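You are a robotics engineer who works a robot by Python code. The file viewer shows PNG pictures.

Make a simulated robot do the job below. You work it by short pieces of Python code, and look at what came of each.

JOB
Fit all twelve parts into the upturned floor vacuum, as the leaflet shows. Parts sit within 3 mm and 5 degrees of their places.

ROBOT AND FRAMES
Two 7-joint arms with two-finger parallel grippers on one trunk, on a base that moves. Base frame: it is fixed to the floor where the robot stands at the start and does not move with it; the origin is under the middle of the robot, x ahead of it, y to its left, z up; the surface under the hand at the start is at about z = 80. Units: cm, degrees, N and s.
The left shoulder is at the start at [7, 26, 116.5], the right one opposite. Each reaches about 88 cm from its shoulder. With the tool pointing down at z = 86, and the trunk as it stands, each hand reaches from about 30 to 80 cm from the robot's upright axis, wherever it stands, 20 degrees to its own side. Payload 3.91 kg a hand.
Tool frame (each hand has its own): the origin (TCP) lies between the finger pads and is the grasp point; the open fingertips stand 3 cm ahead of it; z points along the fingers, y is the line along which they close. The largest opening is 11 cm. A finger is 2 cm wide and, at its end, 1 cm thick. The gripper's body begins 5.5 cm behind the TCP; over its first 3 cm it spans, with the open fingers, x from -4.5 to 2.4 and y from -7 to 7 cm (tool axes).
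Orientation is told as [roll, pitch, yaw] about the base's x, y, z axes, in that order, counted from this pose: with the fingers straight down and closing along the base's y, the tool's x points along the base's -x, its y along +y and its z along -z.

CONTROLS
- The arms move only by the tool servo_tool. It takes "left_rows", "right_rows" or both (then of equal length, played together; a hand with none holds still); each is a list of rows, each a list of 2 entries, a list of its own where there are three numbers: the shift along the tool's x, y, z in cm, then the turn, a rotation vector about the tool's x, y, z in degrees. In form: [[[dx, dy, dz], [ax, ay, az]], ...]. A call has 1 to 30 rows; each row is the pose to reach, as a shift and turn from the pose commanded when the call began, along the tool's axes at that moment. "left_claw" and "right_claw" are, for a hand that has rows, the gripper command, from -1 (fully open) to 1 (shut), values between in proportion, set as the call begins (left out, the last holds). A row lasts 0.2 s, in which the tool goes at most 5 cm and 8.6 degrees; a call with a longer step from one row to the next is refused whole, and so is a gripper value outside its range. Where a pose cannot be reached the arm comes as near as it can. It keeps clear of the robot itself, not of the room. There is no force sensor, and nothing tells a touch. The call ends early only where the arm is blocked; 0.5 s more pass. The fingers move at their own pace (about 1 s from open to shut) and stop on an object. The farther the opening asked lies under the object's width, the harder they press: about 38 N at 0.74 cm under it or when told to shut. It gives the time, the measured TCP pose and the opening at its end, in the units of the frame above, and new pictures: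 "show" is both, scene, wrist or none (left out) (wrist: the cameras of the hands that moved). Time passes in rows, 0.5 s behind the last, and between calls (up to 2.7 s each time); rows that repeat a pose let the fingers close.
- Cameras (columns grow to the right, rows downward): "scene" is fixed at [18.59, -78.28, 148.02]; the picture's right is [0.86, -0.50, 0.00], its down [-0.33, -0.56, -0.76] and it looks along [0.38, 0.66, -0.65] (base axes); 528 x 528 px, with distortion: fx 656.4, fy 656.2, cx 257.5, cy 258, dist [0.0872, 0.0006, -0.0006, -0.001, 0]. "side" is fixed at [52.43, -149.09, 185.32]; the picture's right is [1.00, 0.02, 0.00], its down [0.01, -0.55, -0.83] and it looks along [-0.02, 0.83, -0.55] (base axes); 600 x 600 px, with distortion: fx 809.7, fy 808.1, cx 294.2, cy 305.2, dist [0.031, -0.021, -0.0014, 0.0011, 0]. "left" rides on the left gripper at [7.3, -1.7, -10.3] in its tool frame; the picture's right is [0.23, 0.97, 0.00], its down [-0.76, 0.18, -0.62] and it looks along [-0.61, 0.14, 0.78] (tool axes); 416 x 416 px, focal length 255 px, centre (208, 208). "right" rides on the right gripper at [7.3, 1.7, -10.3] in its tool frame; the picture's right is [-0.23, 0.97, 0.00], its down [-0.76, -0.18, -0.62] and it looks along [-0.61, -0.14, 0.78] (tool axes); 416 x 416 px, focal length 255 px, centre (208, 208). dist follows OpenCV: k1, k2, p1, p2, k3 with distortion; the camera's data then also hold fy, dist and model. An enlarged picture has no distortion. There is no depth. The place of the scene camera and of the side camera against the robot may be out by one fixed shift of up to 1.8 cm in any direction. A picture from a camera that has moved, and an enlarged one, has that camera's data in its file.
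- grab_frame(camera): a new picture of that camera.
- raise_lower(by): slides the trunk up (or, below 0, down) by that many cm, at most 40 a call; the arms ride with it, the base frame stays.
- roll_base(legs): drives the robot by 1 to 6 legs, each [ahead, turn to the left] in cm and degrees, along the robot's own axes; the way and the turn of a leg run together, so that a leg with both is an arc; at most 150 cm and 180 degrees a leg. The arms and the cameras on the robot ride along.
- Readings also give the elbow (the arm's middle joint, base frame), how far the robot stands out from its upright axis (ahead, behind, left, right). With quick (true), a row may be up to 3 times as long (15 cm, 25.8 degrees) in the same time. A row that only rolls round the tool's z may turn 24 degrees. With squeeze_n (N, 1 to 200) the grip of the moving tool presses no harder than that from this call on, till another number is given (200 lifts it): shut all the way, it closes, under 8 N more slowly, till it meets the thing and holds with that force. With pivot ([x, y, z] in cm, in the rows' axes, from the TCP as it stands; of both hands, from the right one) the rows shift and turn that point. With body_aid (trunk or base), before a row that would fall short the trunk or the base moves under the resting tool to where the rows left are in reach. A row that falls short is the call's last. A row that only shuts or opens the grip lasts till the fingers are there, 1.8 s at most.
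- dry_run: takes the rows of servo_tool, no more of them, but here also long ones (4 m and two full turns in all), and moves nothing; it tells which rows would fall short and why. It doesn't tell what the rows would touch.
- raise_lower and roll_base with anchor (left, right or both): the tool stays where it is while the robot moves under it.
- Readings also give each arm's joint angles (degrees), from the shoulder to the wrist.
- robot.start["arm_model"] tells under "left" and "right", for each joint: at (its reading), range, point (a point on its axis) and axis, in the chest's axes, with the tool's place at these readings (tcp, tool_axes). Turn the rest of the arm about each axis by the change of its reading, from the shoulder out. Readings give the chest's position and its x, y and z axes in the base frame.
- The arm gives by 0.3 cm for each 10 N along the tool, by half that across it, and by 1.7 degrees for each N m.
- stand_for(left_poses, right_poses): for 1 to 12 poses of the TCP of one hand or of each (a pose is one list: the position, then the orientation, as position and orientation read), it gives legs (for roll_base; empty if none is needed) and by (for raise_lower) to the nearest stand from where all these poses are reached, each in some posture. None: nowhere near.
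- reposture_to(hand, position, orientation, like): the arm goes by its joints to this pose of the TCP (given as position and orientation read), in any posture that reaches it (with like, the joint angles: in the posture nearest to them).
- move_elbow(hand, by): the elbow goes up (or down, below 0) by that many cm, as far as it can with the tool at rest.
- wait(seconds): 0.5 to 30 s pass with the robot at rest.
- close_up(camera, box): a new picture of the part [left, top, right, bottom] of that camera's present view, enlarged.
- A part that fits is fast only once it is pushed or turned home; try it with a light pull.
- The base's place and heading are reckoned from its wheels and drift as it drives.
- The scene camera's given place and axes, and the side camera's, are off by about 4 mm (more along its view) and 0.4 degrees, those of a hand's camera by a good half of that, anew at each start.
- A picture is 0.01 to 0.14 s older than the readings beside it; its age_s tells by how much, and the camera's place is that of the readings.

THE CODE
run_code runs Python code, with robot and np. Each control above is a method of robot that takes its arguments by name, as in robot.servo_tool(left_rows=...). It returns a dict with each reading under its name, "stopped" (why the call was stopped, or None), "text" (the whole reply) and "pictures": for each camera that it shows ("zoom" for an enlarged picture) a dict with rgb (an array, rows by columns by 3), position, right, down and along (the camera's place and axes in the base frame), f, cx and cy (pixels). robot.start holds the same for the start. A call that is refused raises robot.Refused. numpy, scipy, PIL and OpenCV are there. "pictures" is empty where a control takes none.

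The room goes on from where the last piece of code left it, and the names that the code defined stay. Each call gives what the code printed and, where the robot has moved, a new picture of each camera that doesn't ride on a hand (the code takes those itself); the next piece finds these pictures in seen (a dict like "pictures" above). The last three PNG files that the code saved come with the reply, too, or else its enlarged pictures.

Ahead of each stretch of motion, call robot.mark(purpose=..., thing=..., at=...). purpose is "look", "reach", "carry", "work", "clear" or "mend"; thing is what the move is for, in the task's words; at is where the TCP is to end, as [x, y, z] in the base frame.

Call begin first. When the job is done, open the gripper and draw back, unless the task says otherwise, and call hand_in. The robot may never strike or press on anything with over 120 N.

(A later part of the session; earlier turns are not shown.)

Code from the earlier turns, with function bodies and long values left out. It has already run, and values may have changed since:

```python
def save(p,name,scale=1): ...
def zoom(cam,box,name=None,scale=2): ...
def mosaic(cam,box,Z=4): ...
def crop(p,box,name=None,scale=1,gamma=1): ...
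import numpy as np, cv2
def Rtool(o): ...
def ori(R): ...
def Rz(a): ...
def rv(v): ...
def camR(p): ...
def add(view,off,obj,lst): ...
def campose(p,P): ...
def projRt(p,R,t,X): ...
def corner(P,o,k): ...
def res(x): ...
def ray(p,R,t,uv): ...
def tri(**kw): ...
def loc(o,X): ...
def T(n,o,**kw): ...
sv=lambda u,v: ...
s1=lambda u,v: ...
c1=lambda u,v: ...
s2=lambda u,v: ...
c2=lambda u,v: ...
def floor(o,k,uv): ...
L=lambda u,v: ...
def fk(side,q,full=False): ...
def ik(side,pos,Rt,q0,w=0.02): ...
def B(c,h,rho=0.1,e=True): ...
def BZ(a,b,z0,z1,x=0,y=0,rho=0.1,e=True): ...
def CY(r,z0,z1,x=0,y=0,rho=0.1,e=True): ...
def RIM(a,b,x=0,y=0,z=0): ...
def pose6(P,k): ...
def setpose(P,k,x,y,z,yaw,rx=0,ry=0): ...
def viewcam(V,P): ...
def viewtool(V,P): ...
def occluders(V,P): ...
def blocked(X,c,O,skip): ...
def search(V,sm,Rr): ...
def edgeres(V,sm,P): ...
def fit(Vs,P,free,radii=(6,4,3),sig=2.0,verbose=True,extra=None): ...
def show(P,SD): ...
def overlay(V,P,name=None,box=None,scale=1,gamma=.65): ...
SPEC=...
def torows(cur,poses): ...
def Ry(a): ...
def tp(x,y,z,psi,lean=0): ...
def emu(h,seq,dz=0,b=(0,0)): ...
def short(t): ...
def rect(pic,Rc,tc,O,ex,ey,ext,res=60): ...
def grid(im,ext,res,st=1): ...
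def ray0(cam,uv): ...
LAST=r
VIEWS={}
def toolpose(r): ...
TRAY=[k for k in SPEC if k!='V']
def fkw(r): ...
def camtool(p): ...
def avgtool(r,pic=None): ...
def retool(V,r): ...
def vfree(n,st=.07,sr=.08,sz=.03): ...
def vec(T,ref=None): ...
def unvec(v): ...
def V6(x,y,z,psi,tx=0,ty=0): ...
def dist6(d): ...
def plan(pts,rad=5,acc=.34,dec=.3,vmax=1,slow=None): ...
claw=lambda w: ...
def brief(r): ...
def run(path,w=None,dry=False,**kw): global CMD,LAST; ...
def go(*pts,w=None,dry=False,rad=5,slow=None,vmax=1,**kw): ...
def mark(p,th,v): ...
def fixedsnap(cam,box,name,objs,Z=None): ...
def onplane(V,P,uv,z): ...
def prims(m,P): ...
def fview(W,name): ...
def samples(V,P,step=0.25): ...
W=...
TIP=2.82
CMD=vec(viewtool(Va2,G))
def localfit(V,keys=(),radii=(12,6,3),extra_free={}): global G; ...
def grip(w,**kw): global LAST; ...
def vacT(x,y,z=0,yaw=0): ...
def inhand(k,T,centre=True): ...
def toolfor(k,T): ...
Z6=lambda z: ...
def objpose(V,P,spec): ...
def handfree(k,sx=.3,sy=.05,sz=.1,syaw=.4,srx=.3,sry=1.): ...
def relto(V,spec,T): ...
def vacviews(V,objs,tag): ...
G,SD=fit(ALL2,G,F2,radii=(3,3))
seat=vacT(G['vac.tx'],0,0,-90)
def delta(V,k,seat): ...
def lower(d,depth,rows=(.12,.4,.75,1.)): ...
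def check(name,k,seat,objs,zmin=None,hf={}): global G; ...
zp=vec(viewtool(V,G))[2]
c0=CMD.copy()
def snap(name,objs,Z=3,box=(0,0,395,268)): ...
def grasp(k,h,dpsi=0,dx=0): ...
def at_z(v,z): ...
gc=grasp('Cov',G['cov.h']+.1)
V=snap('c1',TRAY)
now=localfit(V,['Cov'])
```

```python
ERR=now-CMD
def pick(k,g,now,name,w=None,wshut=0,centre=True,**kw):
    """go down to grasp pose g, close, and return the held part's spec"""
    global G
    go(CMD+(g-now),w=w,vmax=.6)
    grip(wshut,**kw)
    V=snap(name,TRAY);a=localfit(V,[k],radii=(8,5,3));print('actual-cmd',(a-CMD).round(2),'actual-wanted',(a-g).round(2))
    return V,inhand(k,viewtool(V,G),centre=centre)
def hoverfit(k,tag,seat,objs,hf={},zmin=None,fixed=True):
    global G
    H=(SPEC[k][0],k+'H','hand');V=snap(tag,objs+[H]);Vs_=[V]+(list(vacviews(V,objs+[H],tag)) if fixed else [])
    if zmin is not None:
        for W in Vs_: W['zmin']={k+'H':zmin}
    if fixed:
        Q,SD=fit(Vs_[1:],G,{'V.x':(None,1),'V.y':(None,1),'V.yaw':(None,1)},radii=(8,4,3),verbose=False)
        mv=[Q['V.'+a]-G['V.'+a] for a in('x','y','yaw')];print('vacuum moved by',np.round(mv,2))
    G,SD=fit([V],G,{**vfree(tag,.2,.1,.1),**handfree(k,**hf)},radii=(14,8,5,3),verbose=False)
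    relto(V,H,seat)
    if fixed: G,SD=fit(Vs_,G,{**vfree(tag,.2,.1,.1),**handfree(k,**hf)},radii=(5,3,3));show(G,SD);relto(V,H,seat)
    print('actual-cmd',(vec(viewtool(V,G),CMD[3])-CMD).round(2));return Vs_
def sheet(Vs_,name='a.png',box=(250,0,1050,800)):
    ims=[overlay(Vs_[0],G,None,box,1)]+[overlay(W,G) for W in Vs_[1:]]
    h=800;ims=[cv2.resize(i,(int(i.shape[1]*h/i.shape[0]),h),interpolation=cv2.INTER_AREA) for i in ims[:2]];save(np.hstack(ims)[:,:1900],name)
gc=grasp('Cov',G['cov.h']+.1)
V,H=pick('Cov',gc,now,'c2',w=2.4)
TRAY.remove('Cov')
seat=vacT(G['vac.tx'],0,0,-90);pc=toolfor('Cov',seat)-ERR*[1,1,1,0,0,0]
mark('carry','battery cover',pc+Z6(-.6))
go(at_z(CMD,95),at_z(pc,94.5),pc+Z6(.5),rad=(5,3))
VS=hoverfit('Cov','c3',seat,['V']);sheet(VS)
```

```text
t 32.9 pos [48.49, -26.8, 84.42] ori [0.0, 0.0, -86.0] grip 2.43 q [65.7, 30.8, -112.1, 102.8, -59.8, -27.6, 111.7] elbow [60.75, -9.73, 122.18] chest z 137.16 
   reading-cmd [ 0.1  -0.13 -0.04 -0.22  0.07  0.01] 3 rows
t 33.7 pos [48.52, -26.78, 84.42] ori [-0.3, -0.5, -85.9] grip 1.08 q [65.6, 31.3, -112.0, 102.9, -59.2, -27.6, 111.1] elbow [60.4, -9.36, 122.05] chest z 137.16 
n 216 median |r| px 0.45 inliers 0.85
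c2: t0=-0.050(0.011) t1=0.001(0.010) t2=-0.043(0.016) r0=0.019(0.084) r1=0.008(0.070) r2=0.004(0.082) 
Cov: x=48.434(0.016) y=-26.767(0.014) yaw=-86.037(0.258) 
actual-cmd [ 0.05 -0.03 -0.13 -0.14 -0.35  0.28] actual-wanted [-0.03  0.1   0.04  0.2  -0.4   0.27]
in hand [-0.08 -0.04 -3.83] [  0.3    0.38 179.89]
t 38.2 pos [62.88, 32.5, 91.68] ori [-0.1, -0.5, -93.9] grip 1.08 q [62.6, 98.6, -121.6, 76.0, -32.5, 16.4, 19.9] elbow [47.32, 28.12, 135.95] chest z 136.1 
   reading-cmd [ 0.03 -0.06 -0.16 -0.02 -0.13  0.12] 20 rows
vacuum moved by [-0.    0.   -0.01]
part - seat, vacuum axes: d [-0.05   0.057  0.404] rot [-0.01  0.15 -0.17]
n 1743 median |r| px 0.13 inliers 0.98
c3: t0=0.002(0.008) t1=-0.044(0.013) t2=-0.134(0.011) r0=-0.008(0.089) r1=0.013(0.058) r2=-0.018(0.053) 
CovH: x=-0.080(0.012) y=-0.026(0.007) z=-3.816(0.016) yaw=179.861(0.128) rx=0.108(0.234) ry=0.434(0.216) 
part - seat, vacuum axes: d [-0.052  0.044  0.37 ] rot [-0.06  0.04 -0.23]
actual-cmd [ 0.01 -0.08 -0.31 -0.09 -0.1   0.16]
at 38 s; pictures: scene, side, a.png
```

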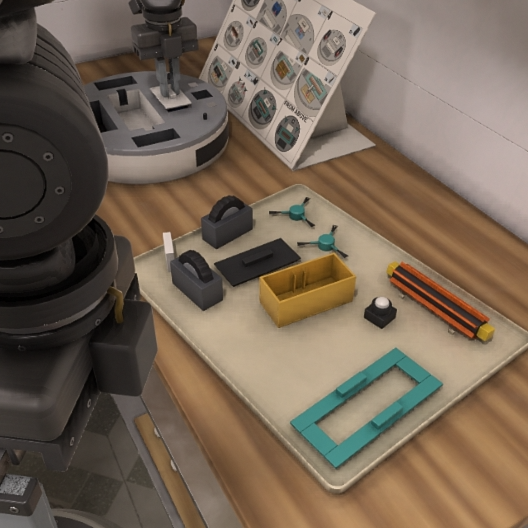

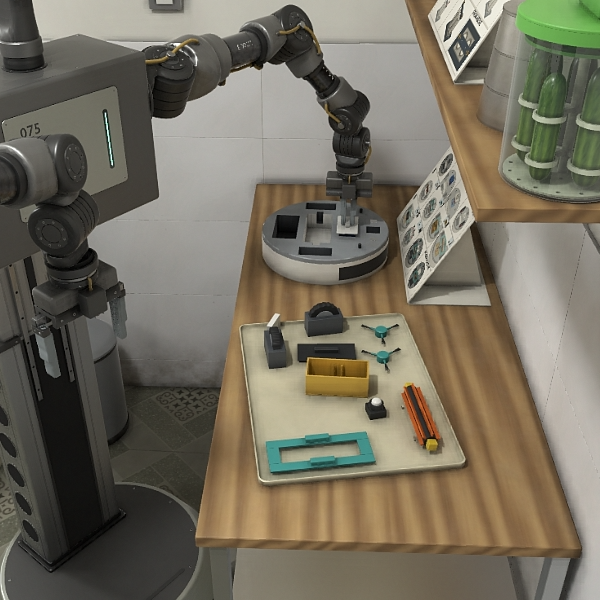

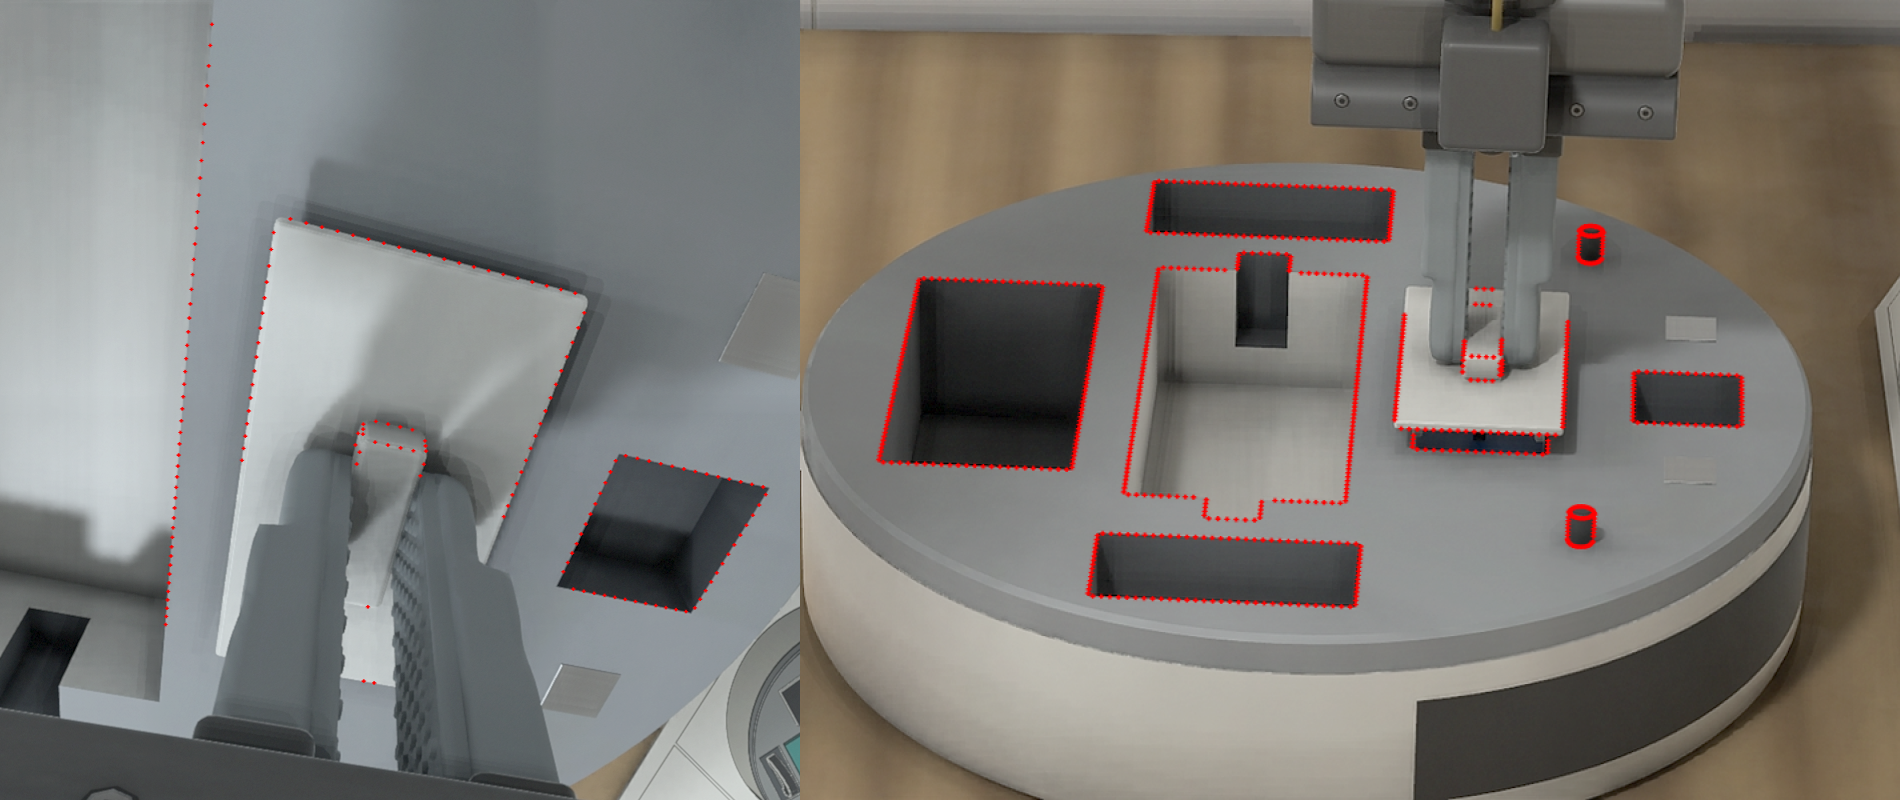

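```python
d=delta(VS[0],'Cov',seat);print(d.round(2))
mark('work','battery cover',CMD+Z6(d[2]-.6))
lower(d,.6+.65,rows=(.15,.4,.7,1.))
V=check('c4','Cov',seat,['V'],zmin=80);overlay(V,G,'a.png',(400,150,1000,700),1.2);zp=vec(viewtool(V,G))[2]
```

```text
[ 0.05 -0.05 -0.37  0.23  0.05 -0.05]
t 39.5 pos [63.05, 32.34, 90.72] ori [-0.1, -0.4, -93.9] grip 1.08 q [61.9, 96.5, -124.4, 74.2, -29.0, 17.5, 21.7] elbow [48.36, 27.45, 135.36] chest z 136.12 
   reading-cmd [ 0.08 -0.11  0.49 -0.24 -0.06  0.15] 5 rows
n 205 median |r| px 0.17 inliers 0.97
c4: t0=-0.044(0.008) t1=-0.043(0.015) t2=-0.087(0.011) r0=0.013(0.095) r1=0.002(0.068) r2=0.012(0.063) 
CovH: x=-0.088(0.014) y=-0.030(0.011) z=-3.810(0.028) yaw=179.888(0.187) rx=0.103(0.281) ry=0.490(0.355) 
part - seat, vacuum axes: d [-0.004 -0.008 -0.53 ] rot [ 0.16 -0.   -0.14]
actual-cmd [ 0.   -0.08  0.41 -0.25  0.01  0.15]
at 40 s; pictures: scene, side, a.png
```

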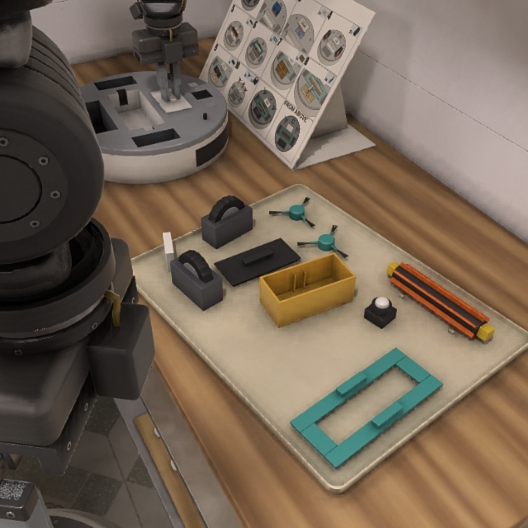

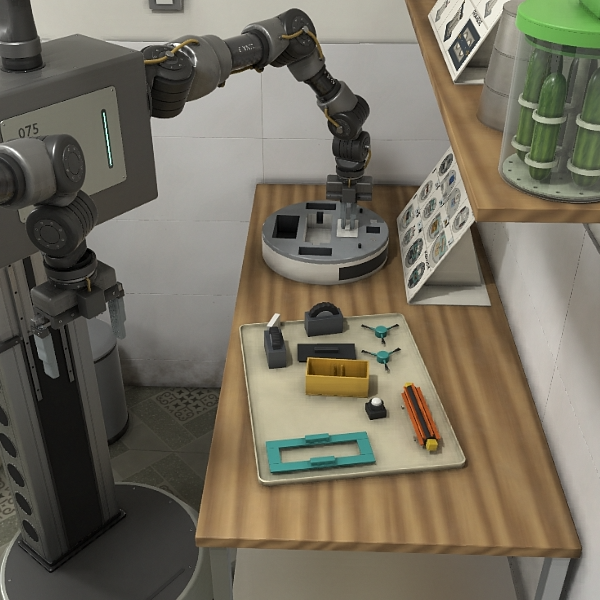

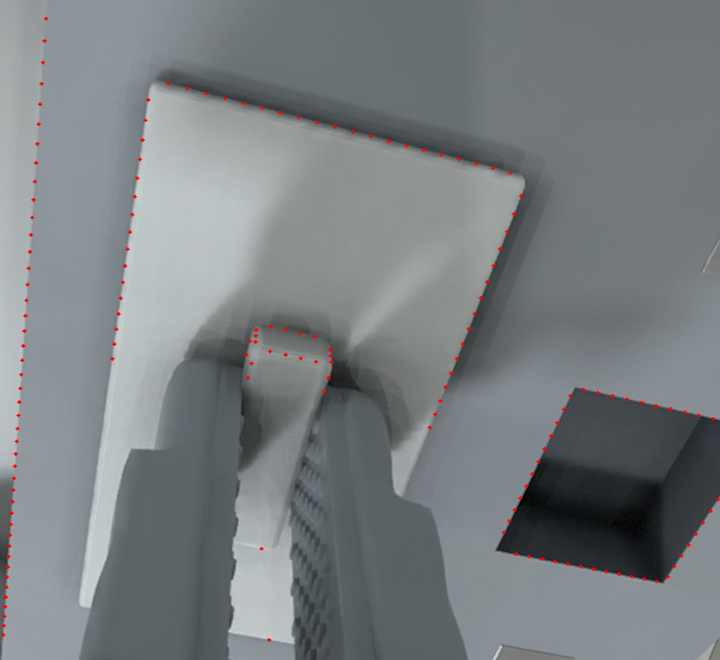

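```python
def pull(k,tag,seat,V,free_err,objs=['V'],amount=.28,zmin=80):
    zp=vec(viewtool(V,G))[2];defl=zp-CMD[2]-free_err;print('pressed with about',round(defl/.03),'N')
    run([CMD+Z6(defl*.7),CMD+Z6(defl+amount)])
    W=check(tag,k,seat,objs,zmin=zmin);print('rise',round(vec(viewtool(W,G))[2]-zp,3));return W
V=pull('Cov','c5',seat,V,-.31);overlay(V,G,'a.png',(400,150,1000,700),1.2)
```

```text
pressed with about 24 N
t 40.2 pos [63.06, 32.35, 90.72] ori [-0.2, -0.5, -93.9] grip 1.08 q [62.0, 97.4, -123.2, 75.4, -30.1, 16.6, 21.3] elbow [47.94, 27.51, 135.4] chest z 136.04 
   reading-cmd [ 0.13 -0.16 -0.49 -0.22 -0.17  0.21] 2 rows
n 210 median |r| px 0.15 inliers 0.98
c5: t0=-0.071(0.008) t1=-0.011(0.015) t2=-0.092(0.011) r0=0.013(0.095) r1=0.012(0.068) r2=-0.002(0.063) 
CovH: x=-0.087(0.014) y=-0.029(0.010) z=-3.810(0.028) yaw=179.893(0.182) rx=0.094(0.280) ry=0.526(0.357) 
part - seat, vacuum axes: d [-0.004 -0.009 -0.531] rot [ 0.1   0.08 -0.15]
actual-cmd [ 0.01 -0.08 -0.59 -0.27 -0.09  0.23]
rise 0.0
at 40 s; pictures: scene, side, a.png
```

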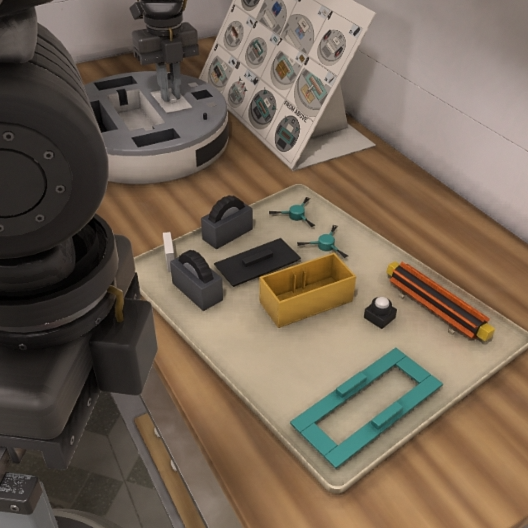

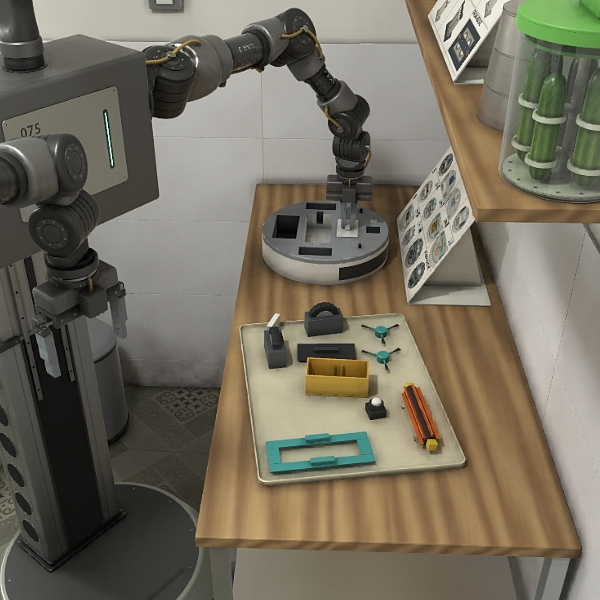

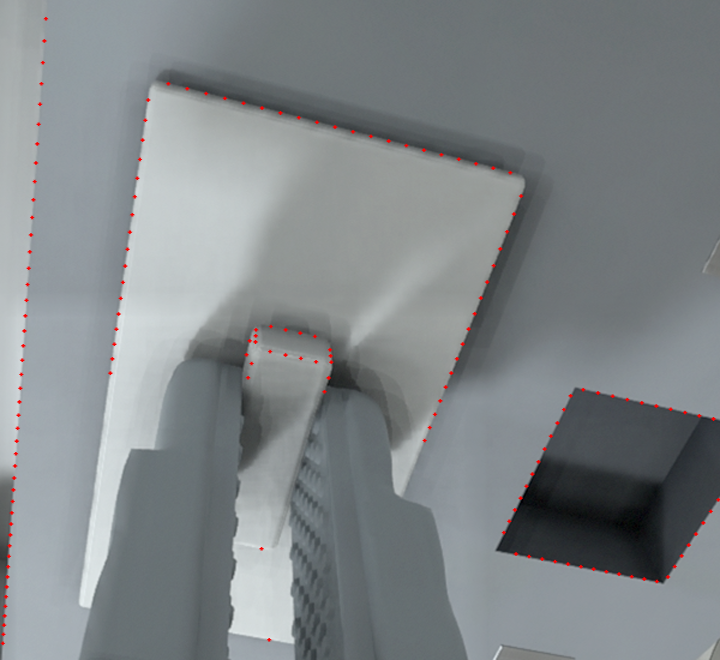

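```python
setpose(G,'CovV',G['vac.tx'],0,-.53,-90);SPEC['CovV']=('cov','CovV','vac');DONE=['V','CovV']
mark('clear','battery cover',CMD+Z6(4))
grip(4.2)
g=grasp('WA',G['whe.h']+.6);print(g.round(2))
mark('reach','wheel',g)
go(at_z(CMD,96),at_z(g,95.5),g+Z6(3.2),rad=(3,3))
V=snap('w1',TRAY);now=localfit(V,['WA']);print('actual-cmd',(now-CMD).round(2));overlay(V,G,'a.png',None,.8)
```

```text
t 41.3 pos [63.0, 32.29, 91.13] ori [-0.2, -0.4, -93.5] grip 4.17 q [62.0, 97.6, -122.7, 75.4, -30.8, 16.7, 21.4] elbow [47.77, 27.69, 135.86] chest z 136.17 
[ 46.17 -12.33  88.3  -80.13   0.     0.  ]
t 44.8 pos [46.43, -12.44, 91.45] ori [0.1, 0.0, -80.3] grip 4.17 q [67.5, 53.0, -111.3, 132.8, -68.2, -36.2, 124.0] elbow [61.79, 4.31, 125.53] chest z 136.16 
   reading-cmd [ 0.25 -0.12 -0.03 -0.17 -0.01 -0.06] 16 rows
n 485 median |r| px 0.36 inliers 0.79
w1: t0=-0.101(0.013) t1=0.063(0.015) t2=0.006(0.022) r0=0.016(0.081) r1=0.032(0.067) r2=0.045(0.035) 
WA: x=46.160(0.011) y=-12.323(0.016) yaw=-80.213(0.131) 
actual-cmd [ 0.07 -0.01 -0.03 -0.14  0.05  0.01]
at 45 s; pictures: scene, side, a.png
```

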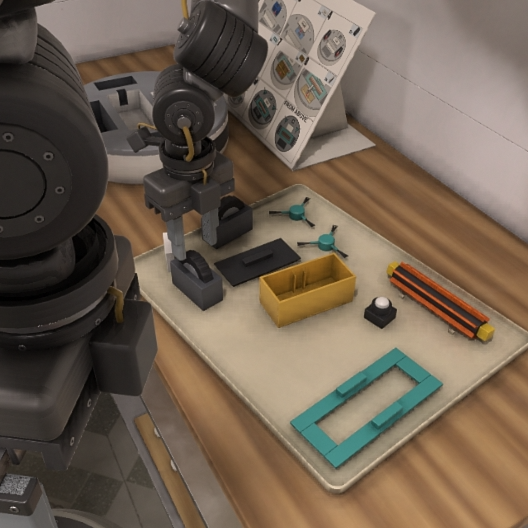

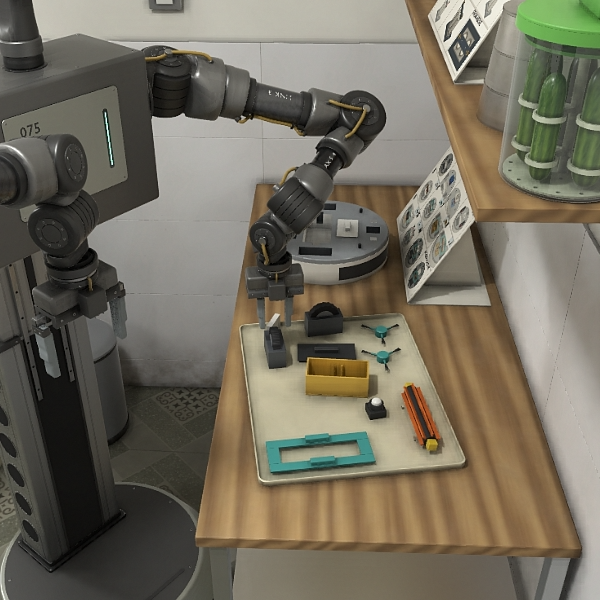

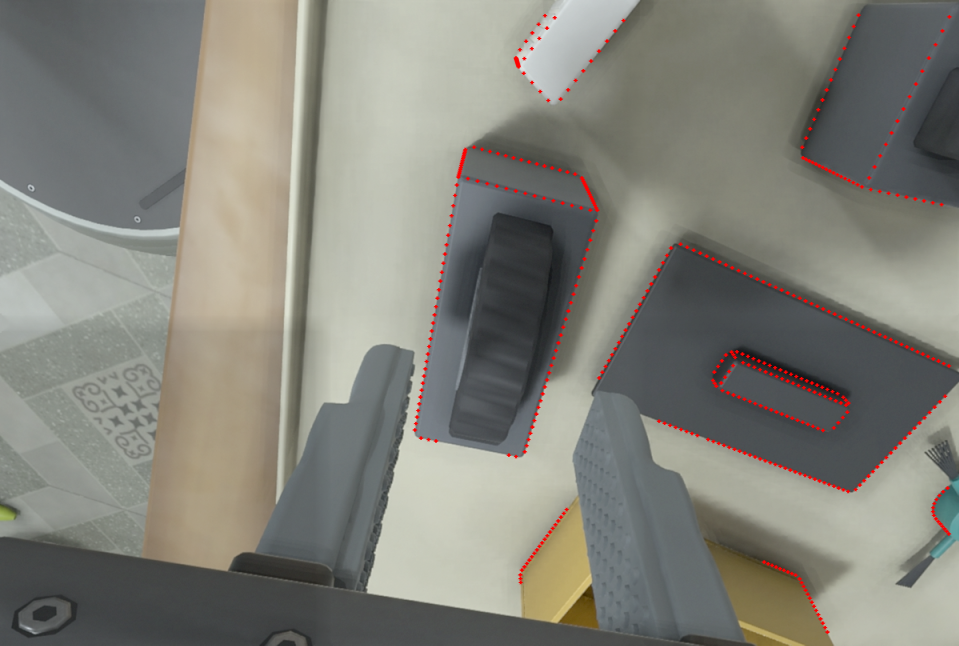

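```python
g=grasp('WA',G['whe.h']+.6)
V,H=pick('WA',g,now,'w2')
TRAY.remove('WA')
seat=vacT(0,G['vac.wy'],0,-180);pc=toolfor('WA',seat)-np.array([0.01,-.08,-.31,0,0,0]);print(pc.round(2))
mark('carry','wheel',pc+Z6(-4.5))
go(at_z(CMD,98),at_z(pc,98.2),pc+Z6(.55),rad=(3.5,2.2))
VS=hoverfit('WA','w3',seat,DONE);sheet(VS)
```

```text
t 45.9 pos [46.26, -12.47, 88.31] ori [0.1, -0.1, -80.3] grip 4.17 q [62.5, 52.6, -110.8, 127.5, -63.2, -38.6, 117.4] elbow [60.91, 4.58, 123.44] chest z 136.16 
   reading-cmd [ 0.17 -0.15  0.   -0.21 -0.04 -0.08] 3 rows
t 46.9 pos [46.31, -12.45, 88.32] ori [0.0, -0.1, -80.2] grip 1.64 q [62.5, 52.6, -110.7, 127.5, -63.2, -38.5, 117.4] elbow [60.91, 4.58, 123.44] chest z 136.16 
n 375 median |r| px 0.37 inliers 0.76
w2: t0=-0.083(0.010) t1=0.071(0.011) t2=-0.035(0.022) r0=-0.005(0.083) r1=0.051(0.069) r2=-0.028(0.044) 
WA: x=46.186(0.021) y=-12.290(0.016) yaw=-80.241(0.352) 
actual-cmd [ 0.09  0.01 -0.04 -0.13 -0.    0.11] actual-wanted [ 0.01  0.02 -0.01  0.   -0.06  0.09]
in hand [ 0.02 -0.03 -7.77] [1.0000e-01 4.0000e-02 1.7997e+02]
[ 5.6320e+01  4.4870e+01  9.5420e+01 -1.8392e+02  0.0000e+00  4.0000e-02]
t 51.7 pos [56.38, 44.7, 95.67] ori [-0.1, 0.2, 176.1] grip 1.64 q [76.5, 110.0, -130.8, 63.2, -41.0, 25.8, -91.6] elbow [40.64, 31.63, 136.06] chest z 135.66 
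   reading-cmd [ 0.1  -0.15 -0.27  0.01 -0.01 -0.21] 20 rows
vacuum moved by [-0.   -0.   -0.02]
part - seat, vacuum axes: d [0.071 0.04  0.554] rot [ 0.11 -0.32  0.26]
n 2185 median |r| px 0.22 inliers 0.94
w3: t0=0.037(0.012) t1=0.117(0.018) t2=-0.074(0.027) r0=-0.058(0.077) r1=0.052(0.082) r2=0.004(0.041) 
WAH: x=-0.015(0.015) y=-0.017(0.019) z=-7.741(0.029) yaw=180.404(0.236) rx=-0.276(0.212) ry=-0.139(0.227) 
part - seat, vacuum axes: d [0.045 0.027 0.559] rot [0.13 0.03 0.45]
actual-cmd [ 0.08 -0.02 -0.34  0.04 -0.16 -0.14]
at 52 s; pictures: scene, side, a.png
```

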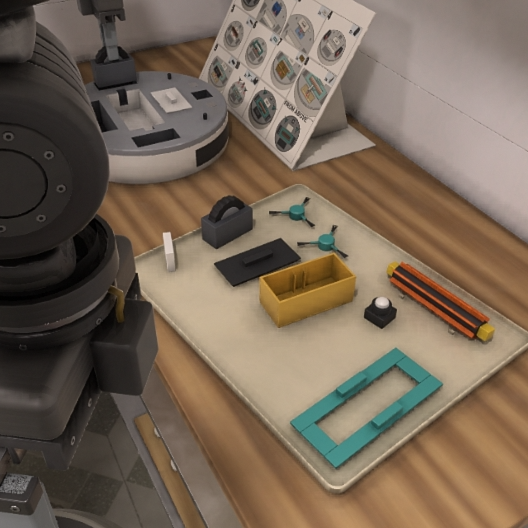

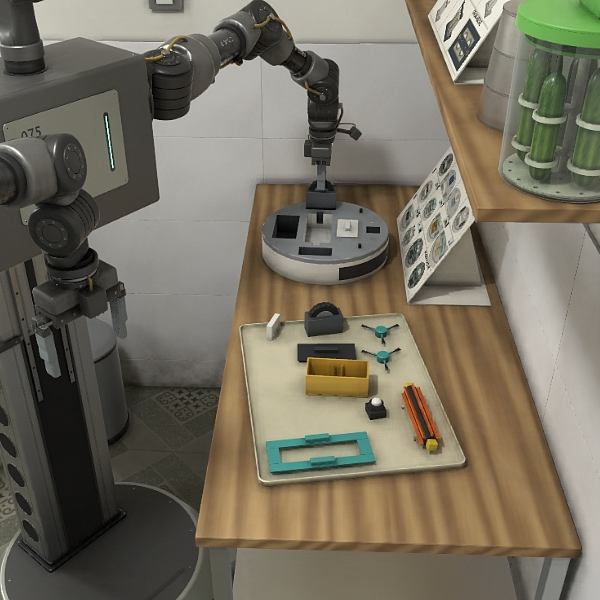

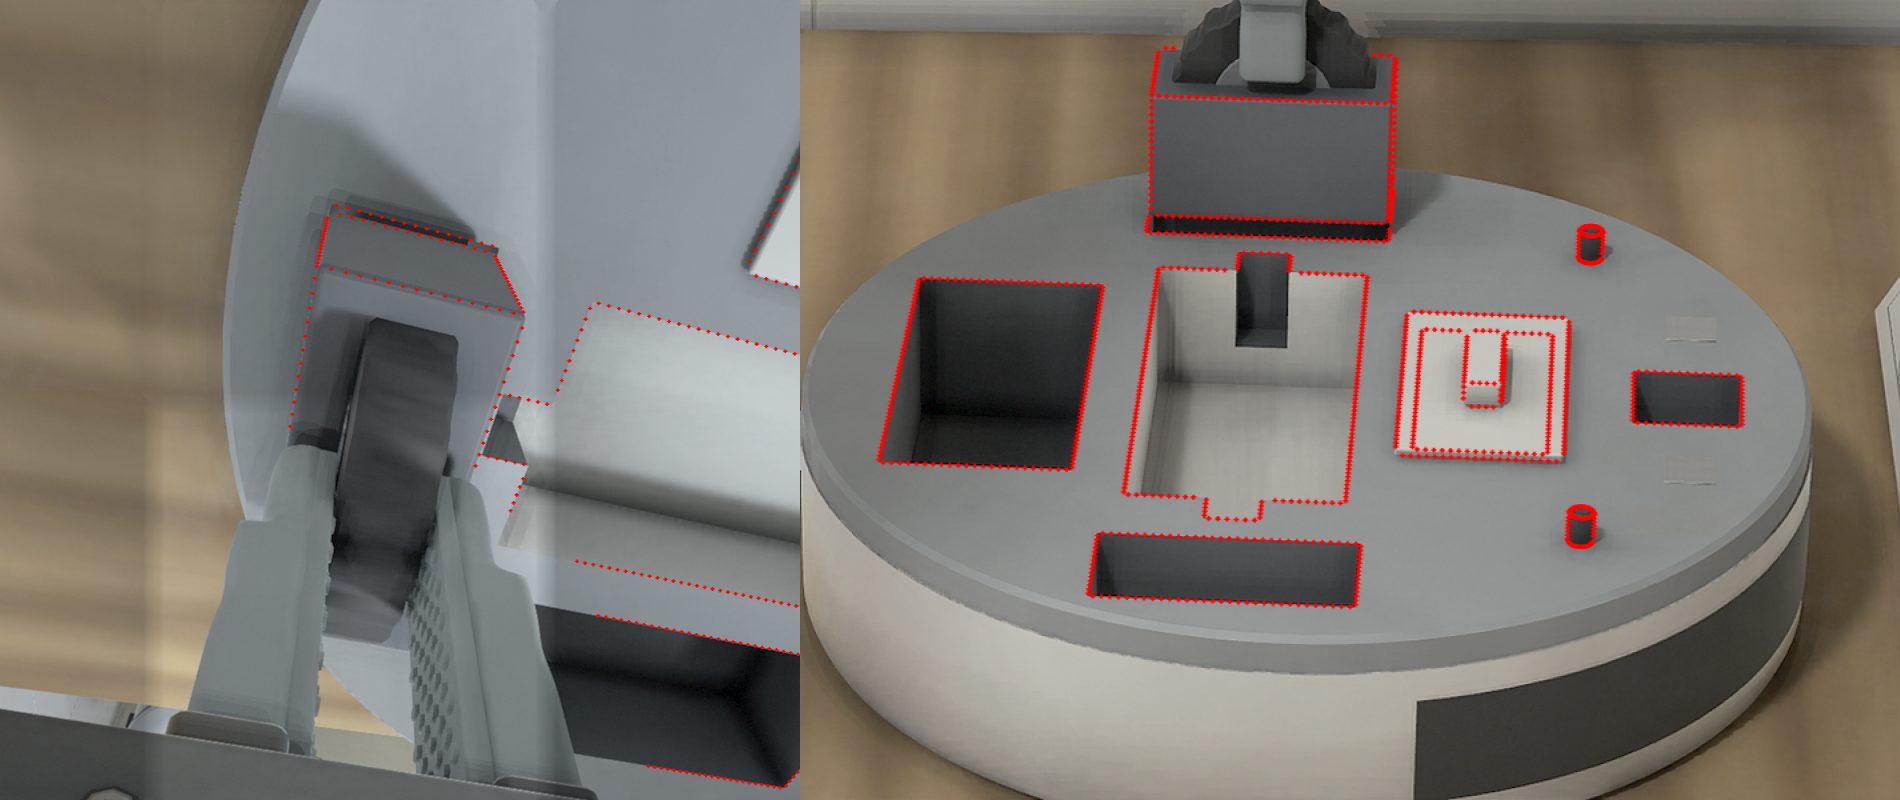

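```python
def blocked(X,c,O,skip):
    out=np.zeros(len(X),bool);L=np.linalg.norm(c-X,axis=1)
    for key,R,t,h in O:
        if key==skip: continue
        o=(X-t)@R;d=(c-X)@R;d=np.where(abs(d)<1e-9,1e-9,d)
        hh=h if key is None else np.maximum(h-0.02,0)+(0.06 if key[0]!=skip[0] else 0)
        t1=(-hh-o)/d;t2=(hh-o)/d;tn=np.minimum(t1,t2).max(1);tf=np.maximum(t1,t2).min(1)
        out|=(tn<tf)&(tf*L>0.1)&(tn<1)
    return out
G['WAH.yaw']=180.
G,SD=fit(VS,G,{**vfree('w3',.2,.1,.1),**handfree('WA',syaw=.25)},radii=(4,3));show(G,SD);relto(VS[0],H,seat)
d=delta(VS[0],'WA',seat);print(d.round(2));E0=vec(viewtool(VS[0],G),CMD[3])[2]-CMD[2]
lower(d,.9)
V=check('w4','WA',seat,DONE);overlay(V,G,'a.png',(400,150,1000,700),1.2)
```

```text
n 2159 median |r| px 0.22 inliers 0.94
w3: t0=0.036(0.012) t1=0.116(0.018) t2=-0.076(0.027) r0=-0.060(0.077) r1=0.052(0.082) r2=0.002(0.041) 
WAH: x=-0.009(0.015) y=-0.007(0.017) z=-7.743(0.029) yaw=180.145(0.191) rx=-0.243(0.214) ry=-0.062(0.224) 
part - seat, vacuum axes: d [0.051 0.036 0.555] rot [ 0.09 -0.05  0.19]
[-0.05 -0.02 -0.56 -0.19 -0.09  0.06]
t 53.2 pos [56.51, 44.73, 94.2] ori [0.6, -0.2, 176.0] grip 1.64 q [80.1, 108.4, -137.1, 61.2, -38.3, 27.1, -90.5] elbow [41.38, 31.25, 135.14] chest z 135.66 
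   reading-cmd [ 0.22 -0.09 -0.3   0.11 -0.45  0.15] 5 rows
n 279 median |r| px 0.16 inliers 0.97
w4: t0=-0.018(0.012) t1=-0.000(0.014) t2=-0.056(0.028) r0=0.069(0.078) r1=-0.063(0.088) r2=0.102(0.044) 
WAH: x=-0.022(0.027) y=-0.017(0.020) z=-7.763(0.044) yaw=180.175(0.240) rx=-0.263(0.240) ry=-0.091(0.363) 
part - seat, vacuum axes: d [ 0.    -0.051 -0.997] rot [-0.16  0.19  0.16]
actual-cmd [ 0.11 -0.04 -0.41  0.17 -0.32  0.03]
at 53 s; pictures: scene, side, a.png
```

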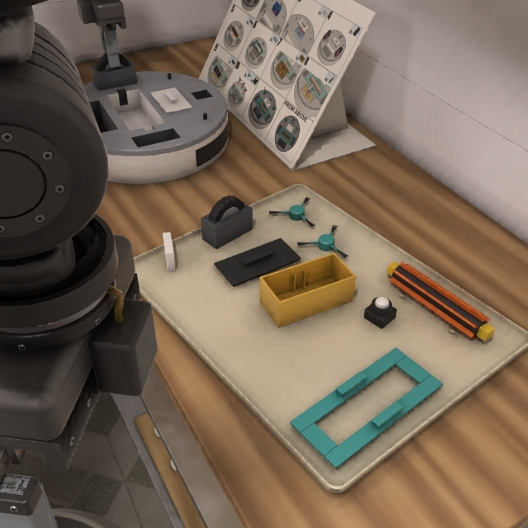

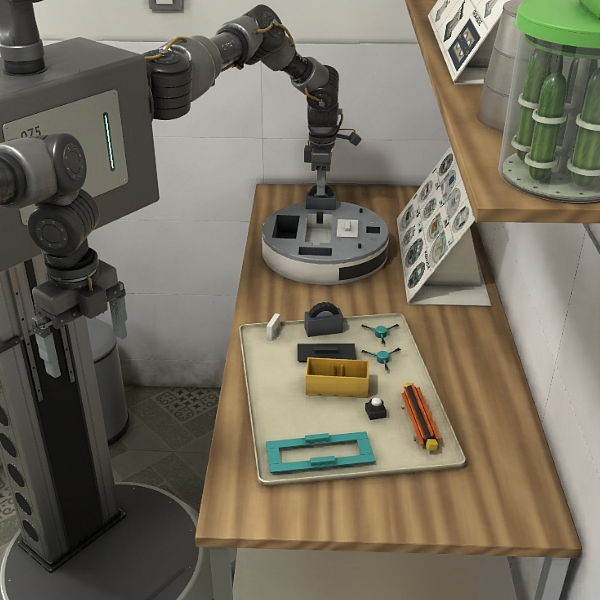

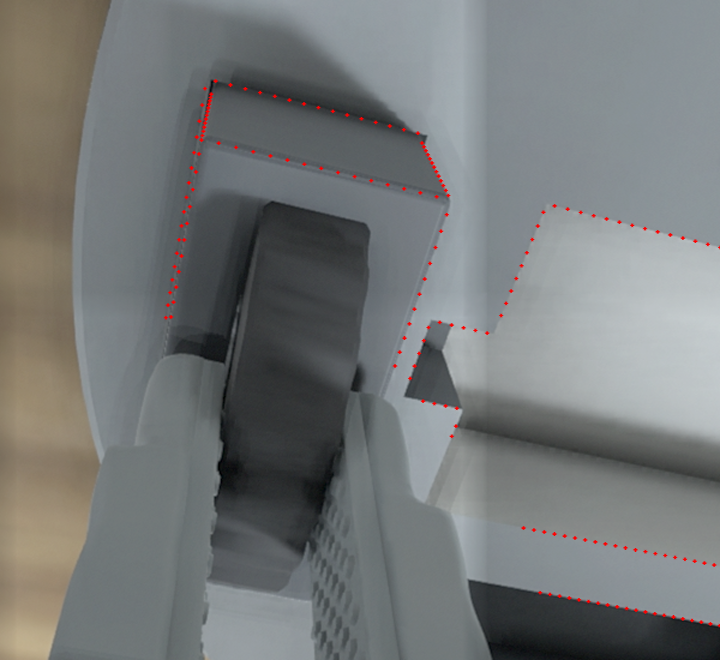

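```python
d=delta(V,'WA',seat);print(d.round(2));E0=-.38
mark('work','wheel',CMD+Z6(d[2]-4.56))
go(CMD+d*[.6,.6,0,0,0,0]+Z6(d[2]-4.56-.75),slow=(1.2,.5),vmax=.35)
V=check('w5','WA',seat,DONE,zmin=86.9);overlay(V,G,'a.png',(400,150,1000,700),1.2)
```

```text
[-0.02  0.03  1.   -0.16  0.14 -0.2 ]
t 54.8 pos [56.58, 45.02, 90.65] ori [-0.5, 0.2, 175.9] grip 1.64 q [115.4, 112.7, -146.5, 46.1, -58.5, 14.2, -112.7] elbow [40.08, 30.94, 127.79] chest z 135.84 
   reading-cmd [ 0.3   0.07  0.46 -0.01  0.58 -0.35] 6 rows
n 187 median |r| px 0.5 inliers 0.93
w5: t0=-0.174(0.010) t1=-0.152(0.009) t2=-0.058(0.024) r0=0.100(0.090) r1=-0.055(0.086) r2=0.098(0.062) 
WAH: x=0.037(0.045) y=0.029(0.023) z=-7.755(0.056) yaw=180.207(0.266) rx=-0.059(0.267) ry=-0.190(0.452) 
part - seat, vacuum axes: d [ 0.13   0.121 -4.498] rot [ 0.72 -0.11  0.1 ]
actual-cmd [ 0.14 -0.08  0.39  0.08  0.73 -0.44]
at 55 s; pictures: scene, side, a.png
```

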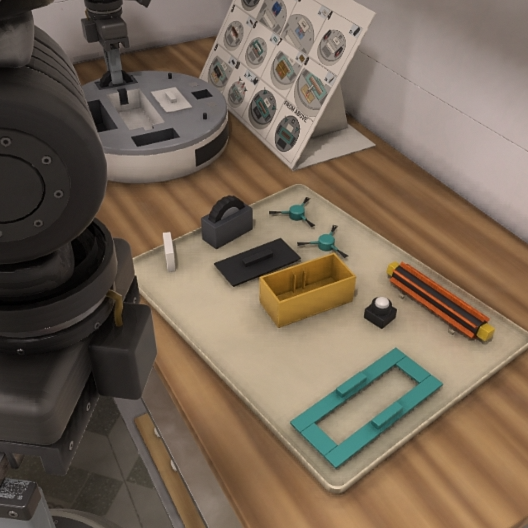

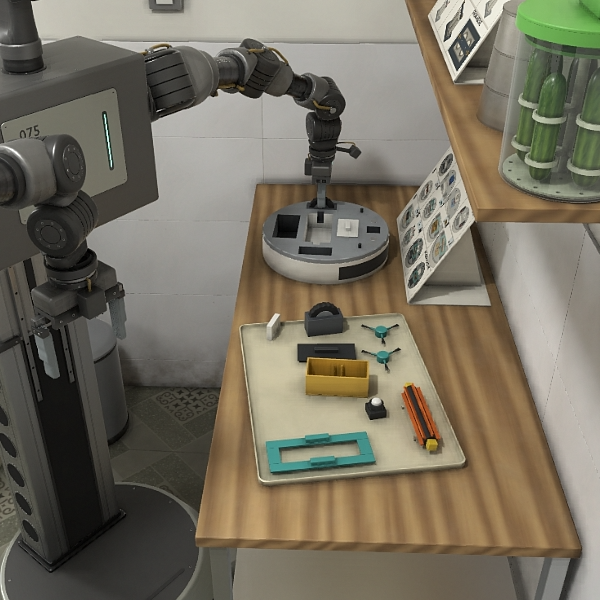

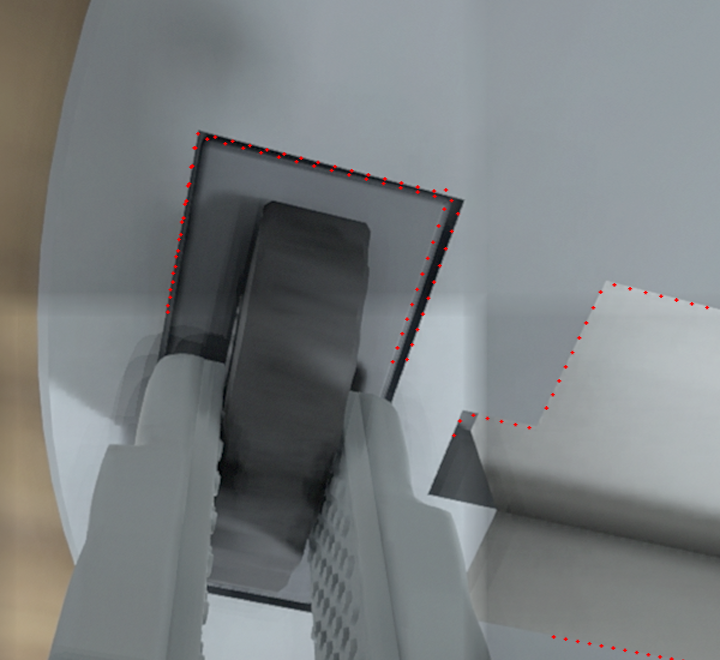

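```python
V=pull('WA','w6',seat,V,E0,DONE,zmin=86.9);overlay(V,G,'a.png',(400,150,1000,700),1.2)
```

```text
pressed with about 26 N
t 55.5 pos [56.56, 45.02, 90.65] ori [-0.3, 0.2, 176.1] grip 1.64 q [113.2, 113.5, -143.6, 48.3, -58.9, 13.2, -112.1] elbow [39.73, 31.06, 128.14] chest z 135.8 
   reading-cmd [ 0.3   0.11 -0.59  0.15  0.35 -0.31] 2 rows
n 167 median |r| px 0.44 inliers 0.93
w6: t0=-0.185(0.011) t1=-0.040(0.012) t2=-0.081(0.027) r0=0.124(0.091) r1=-0.054(0.089) r2=0.216(0.073) 
WAH: x=0.045(0.046) y=0.032(0.023) z=-7.748(0.059) yaw=180.112(0.264) rx=-0.032(0.267) ry=-0.191(0.456) 
part - seat, vacuum axes: d [ 0.085  0.251 -4.517] rot [ 0.47 -0.09  0.25]
actual-cmd [ 0.1   0.08 -0.69  0.33  0.51 -0.4 ]
rise -0.027
at 56 s; pictures: scene, side, a.png
```

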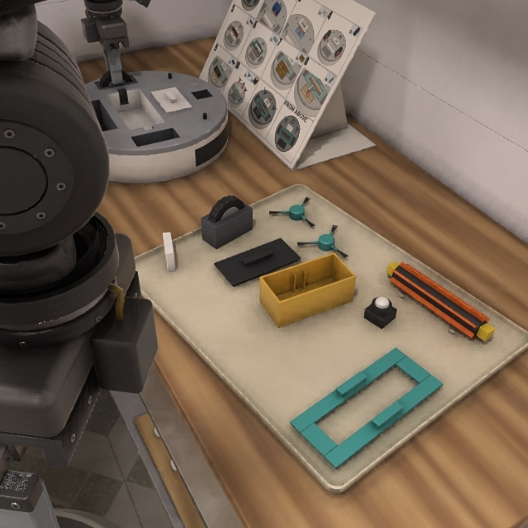

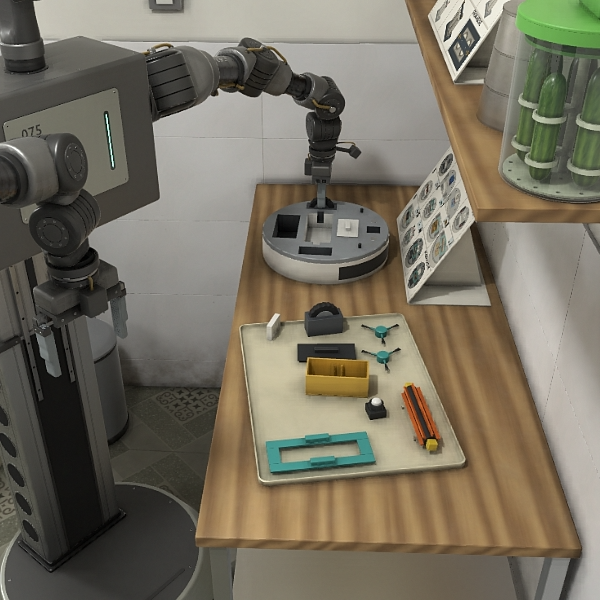

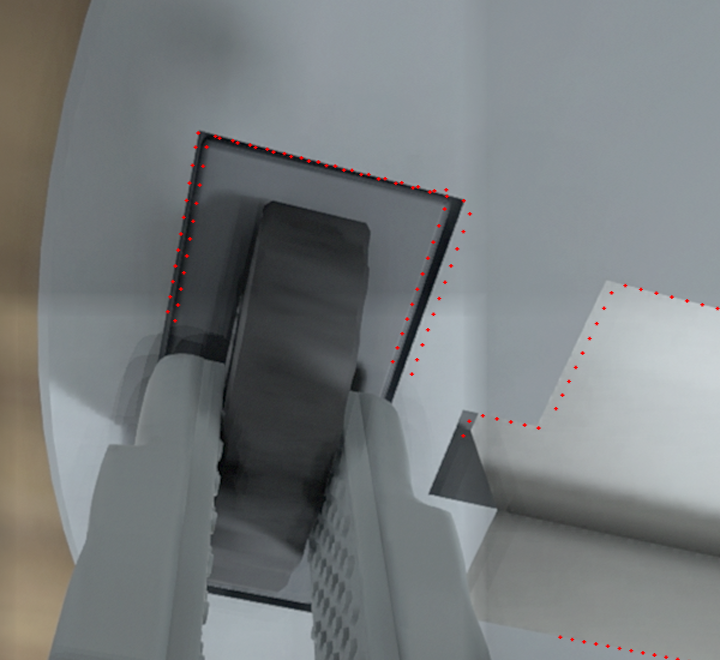

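```python
setpose(G,'WAV',0,G['vac.wy'],-4.5,0);SPEC['WAV']=('whe','WAV','vac');DONE.append('WAV')
mark('clear','wheel',CMD+Z6(5))
grip(4.2)
g=grasp('WB',G['whe.h']+.6);print(g.round(2))
mark('reach','wheel',g)
go(at_z(CMD,96.5),at_z(g,96),g+Z6(3.2),rad=(3,3))
V=snap('x1',TRAY);now=localfit(V,['WB']);print('actual-cmd',(now-CMD).round(2));overlay(V,G,'a.png',None,.8)
def vacupdate(tag,noedge=()):
    global G
    W=vacviews(V,DONE,tag)
    for w in W: w['noedge']=[k for k in DONE if k!='V']+list(noedge)
    Q,SD=fit(list(W),G,{'V.x':(None,1),'V.y':(None,1),'V.yaw':(None,1)},radii=(10,5,3))
    print('vacuum moved by',np.round([Q['V.'+a]-G['V.'+a] for a in('x','y','yaw')],3));G=Q;return W
W=vacupdate('x1');overlay(W[0],G,'b.png')
```

```text
t 56.6 pos [56.32, 44.84, 90.96] ori [0.2, -0.1, 176.2] grip 4.25 q [113.1, 113.2, -143.8, 47.7, -59.5, 14.2, -112.2] elbow [39.73, 31.26, 128.2] chest z 135.72 
[56.49 -2.47 88.3  12.75  0.    0.  ]
Traceback (most recent call last):
  File "code47", line 7, in <module>
    go(at_z(CMD,96.5),at_z(g,96),g+Z6(3.2),rad=(3,3))
    ~~^^^^^^^^^^^^^^^^^^^^^^^^^^^^^^^^^^^^^^^^^^^^^^^
  File "code25", line 42, in go
    def go(*pts,w=None,dry=False,rad=5,slow=None,vmax=1,**kw): return run(plan([CMD,*pts],rad=rad,slow=slow,vmax=vmax),w,dry,**kw)
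                                                                      ~~~^^^^^^^^^^^^^^^^^^^^^^^^^^^^^^^^^^^^^^^^^^^^^^^^^^^^^^^^^
  File "code25", line 38, in run
    assert 'every row' in d or 'body_aid' in kw,d
           ^^^^^^^^^^^^^^^^^^^^^^^^^^^^^^^^^^^^
AssertionError: left hand would fall short: row 26, 27, 28, 29, 30 (row 26: joint 7 at its end (1 is at the shoulder); short by 0.1 cm and 17.0 degrees; another posture of the arm reaches the last pose; with body_aid the robot looks for a place from which the rows are in reach)
at 57 s; pictures: scene, side
```

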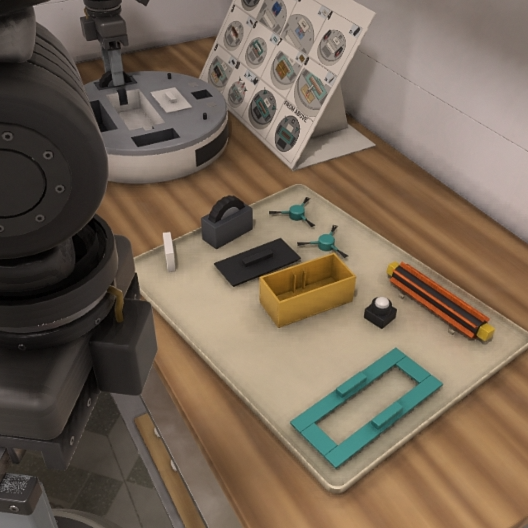

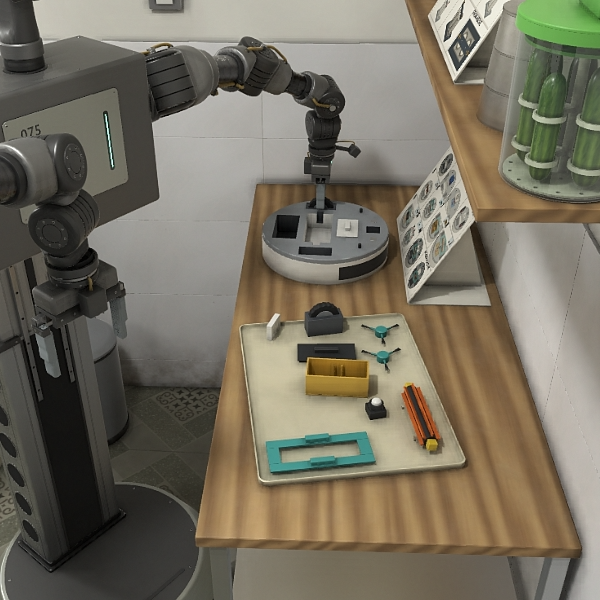

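```python
g=grasp('WB',G['whe.h']+.6,-180);print(g.round(2))
mark('reach','wheel',g)
go(at_z(CMD,96.5),at_z(g,96),g+Z6(3.2),rad=(3,3))
V=snap('x1',TRAY);now=localfit(V,['WB']);print('actual-cmd',(now-CMD).round(2));overlay(V,G,'a.png',None,.8)
def vacupdate(tag,noedge=()):
    global G
    W=vacviews(V,DONE,tag)
    for w in W: w['noedge']=[k for k in DONE if k!='V']+list(noedge)
    Q,SD=fit(list(W),G,{'V.x':(None,1),'V.y':(None,1),'V.yaw':(None,1)},radii=(10,5,3))
    print('vacuum moved by',np.round([Q['V.'+a]-G['V.'+a] for a in('x','y','yaw')],3));G=Q;return W
W=vacupdate('x1');overlay(W[0],G,'b.png')
```

```text
[  56.49   -2.47   88.3  -167.25    0.      0.  ]
t 60.3 pos [56.58, -2.8, 91.43] ori [0.1, -0.2, -167.1] grip 4.25 q [79.8, 74.5, -122.5, 120.5, -52.8, -22.3, 1.0] elbow [58.07, 16.64, 131.7] chest z 135.57 
   reading-cmd [ 0.05 -0.29 -0.06  0.12 -0.18  0.16] 17 rows
n 415 median |r| px 0.27 inliers 0.91
x1: t0=-0.015(0.025) t1=0.049(0.020) t2=-0.046(0.022) r0=0.025(0.069) r1=-0.007(0.086) r2=0.005(0.065) 
WB: x=56.486(0.021) y=-2.455(0.017) yaw=12.701(0.175) 
actual-cmd [ 0.03 -0.2  -0.13  0.11 -0.21  0.12]
n 931 median |r| px 0.13 inliers 0.94
vacuum moved by [ 0.013  0.104 -0.123]
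at 60 s; pictures: scene, side, a.png, b.png
```

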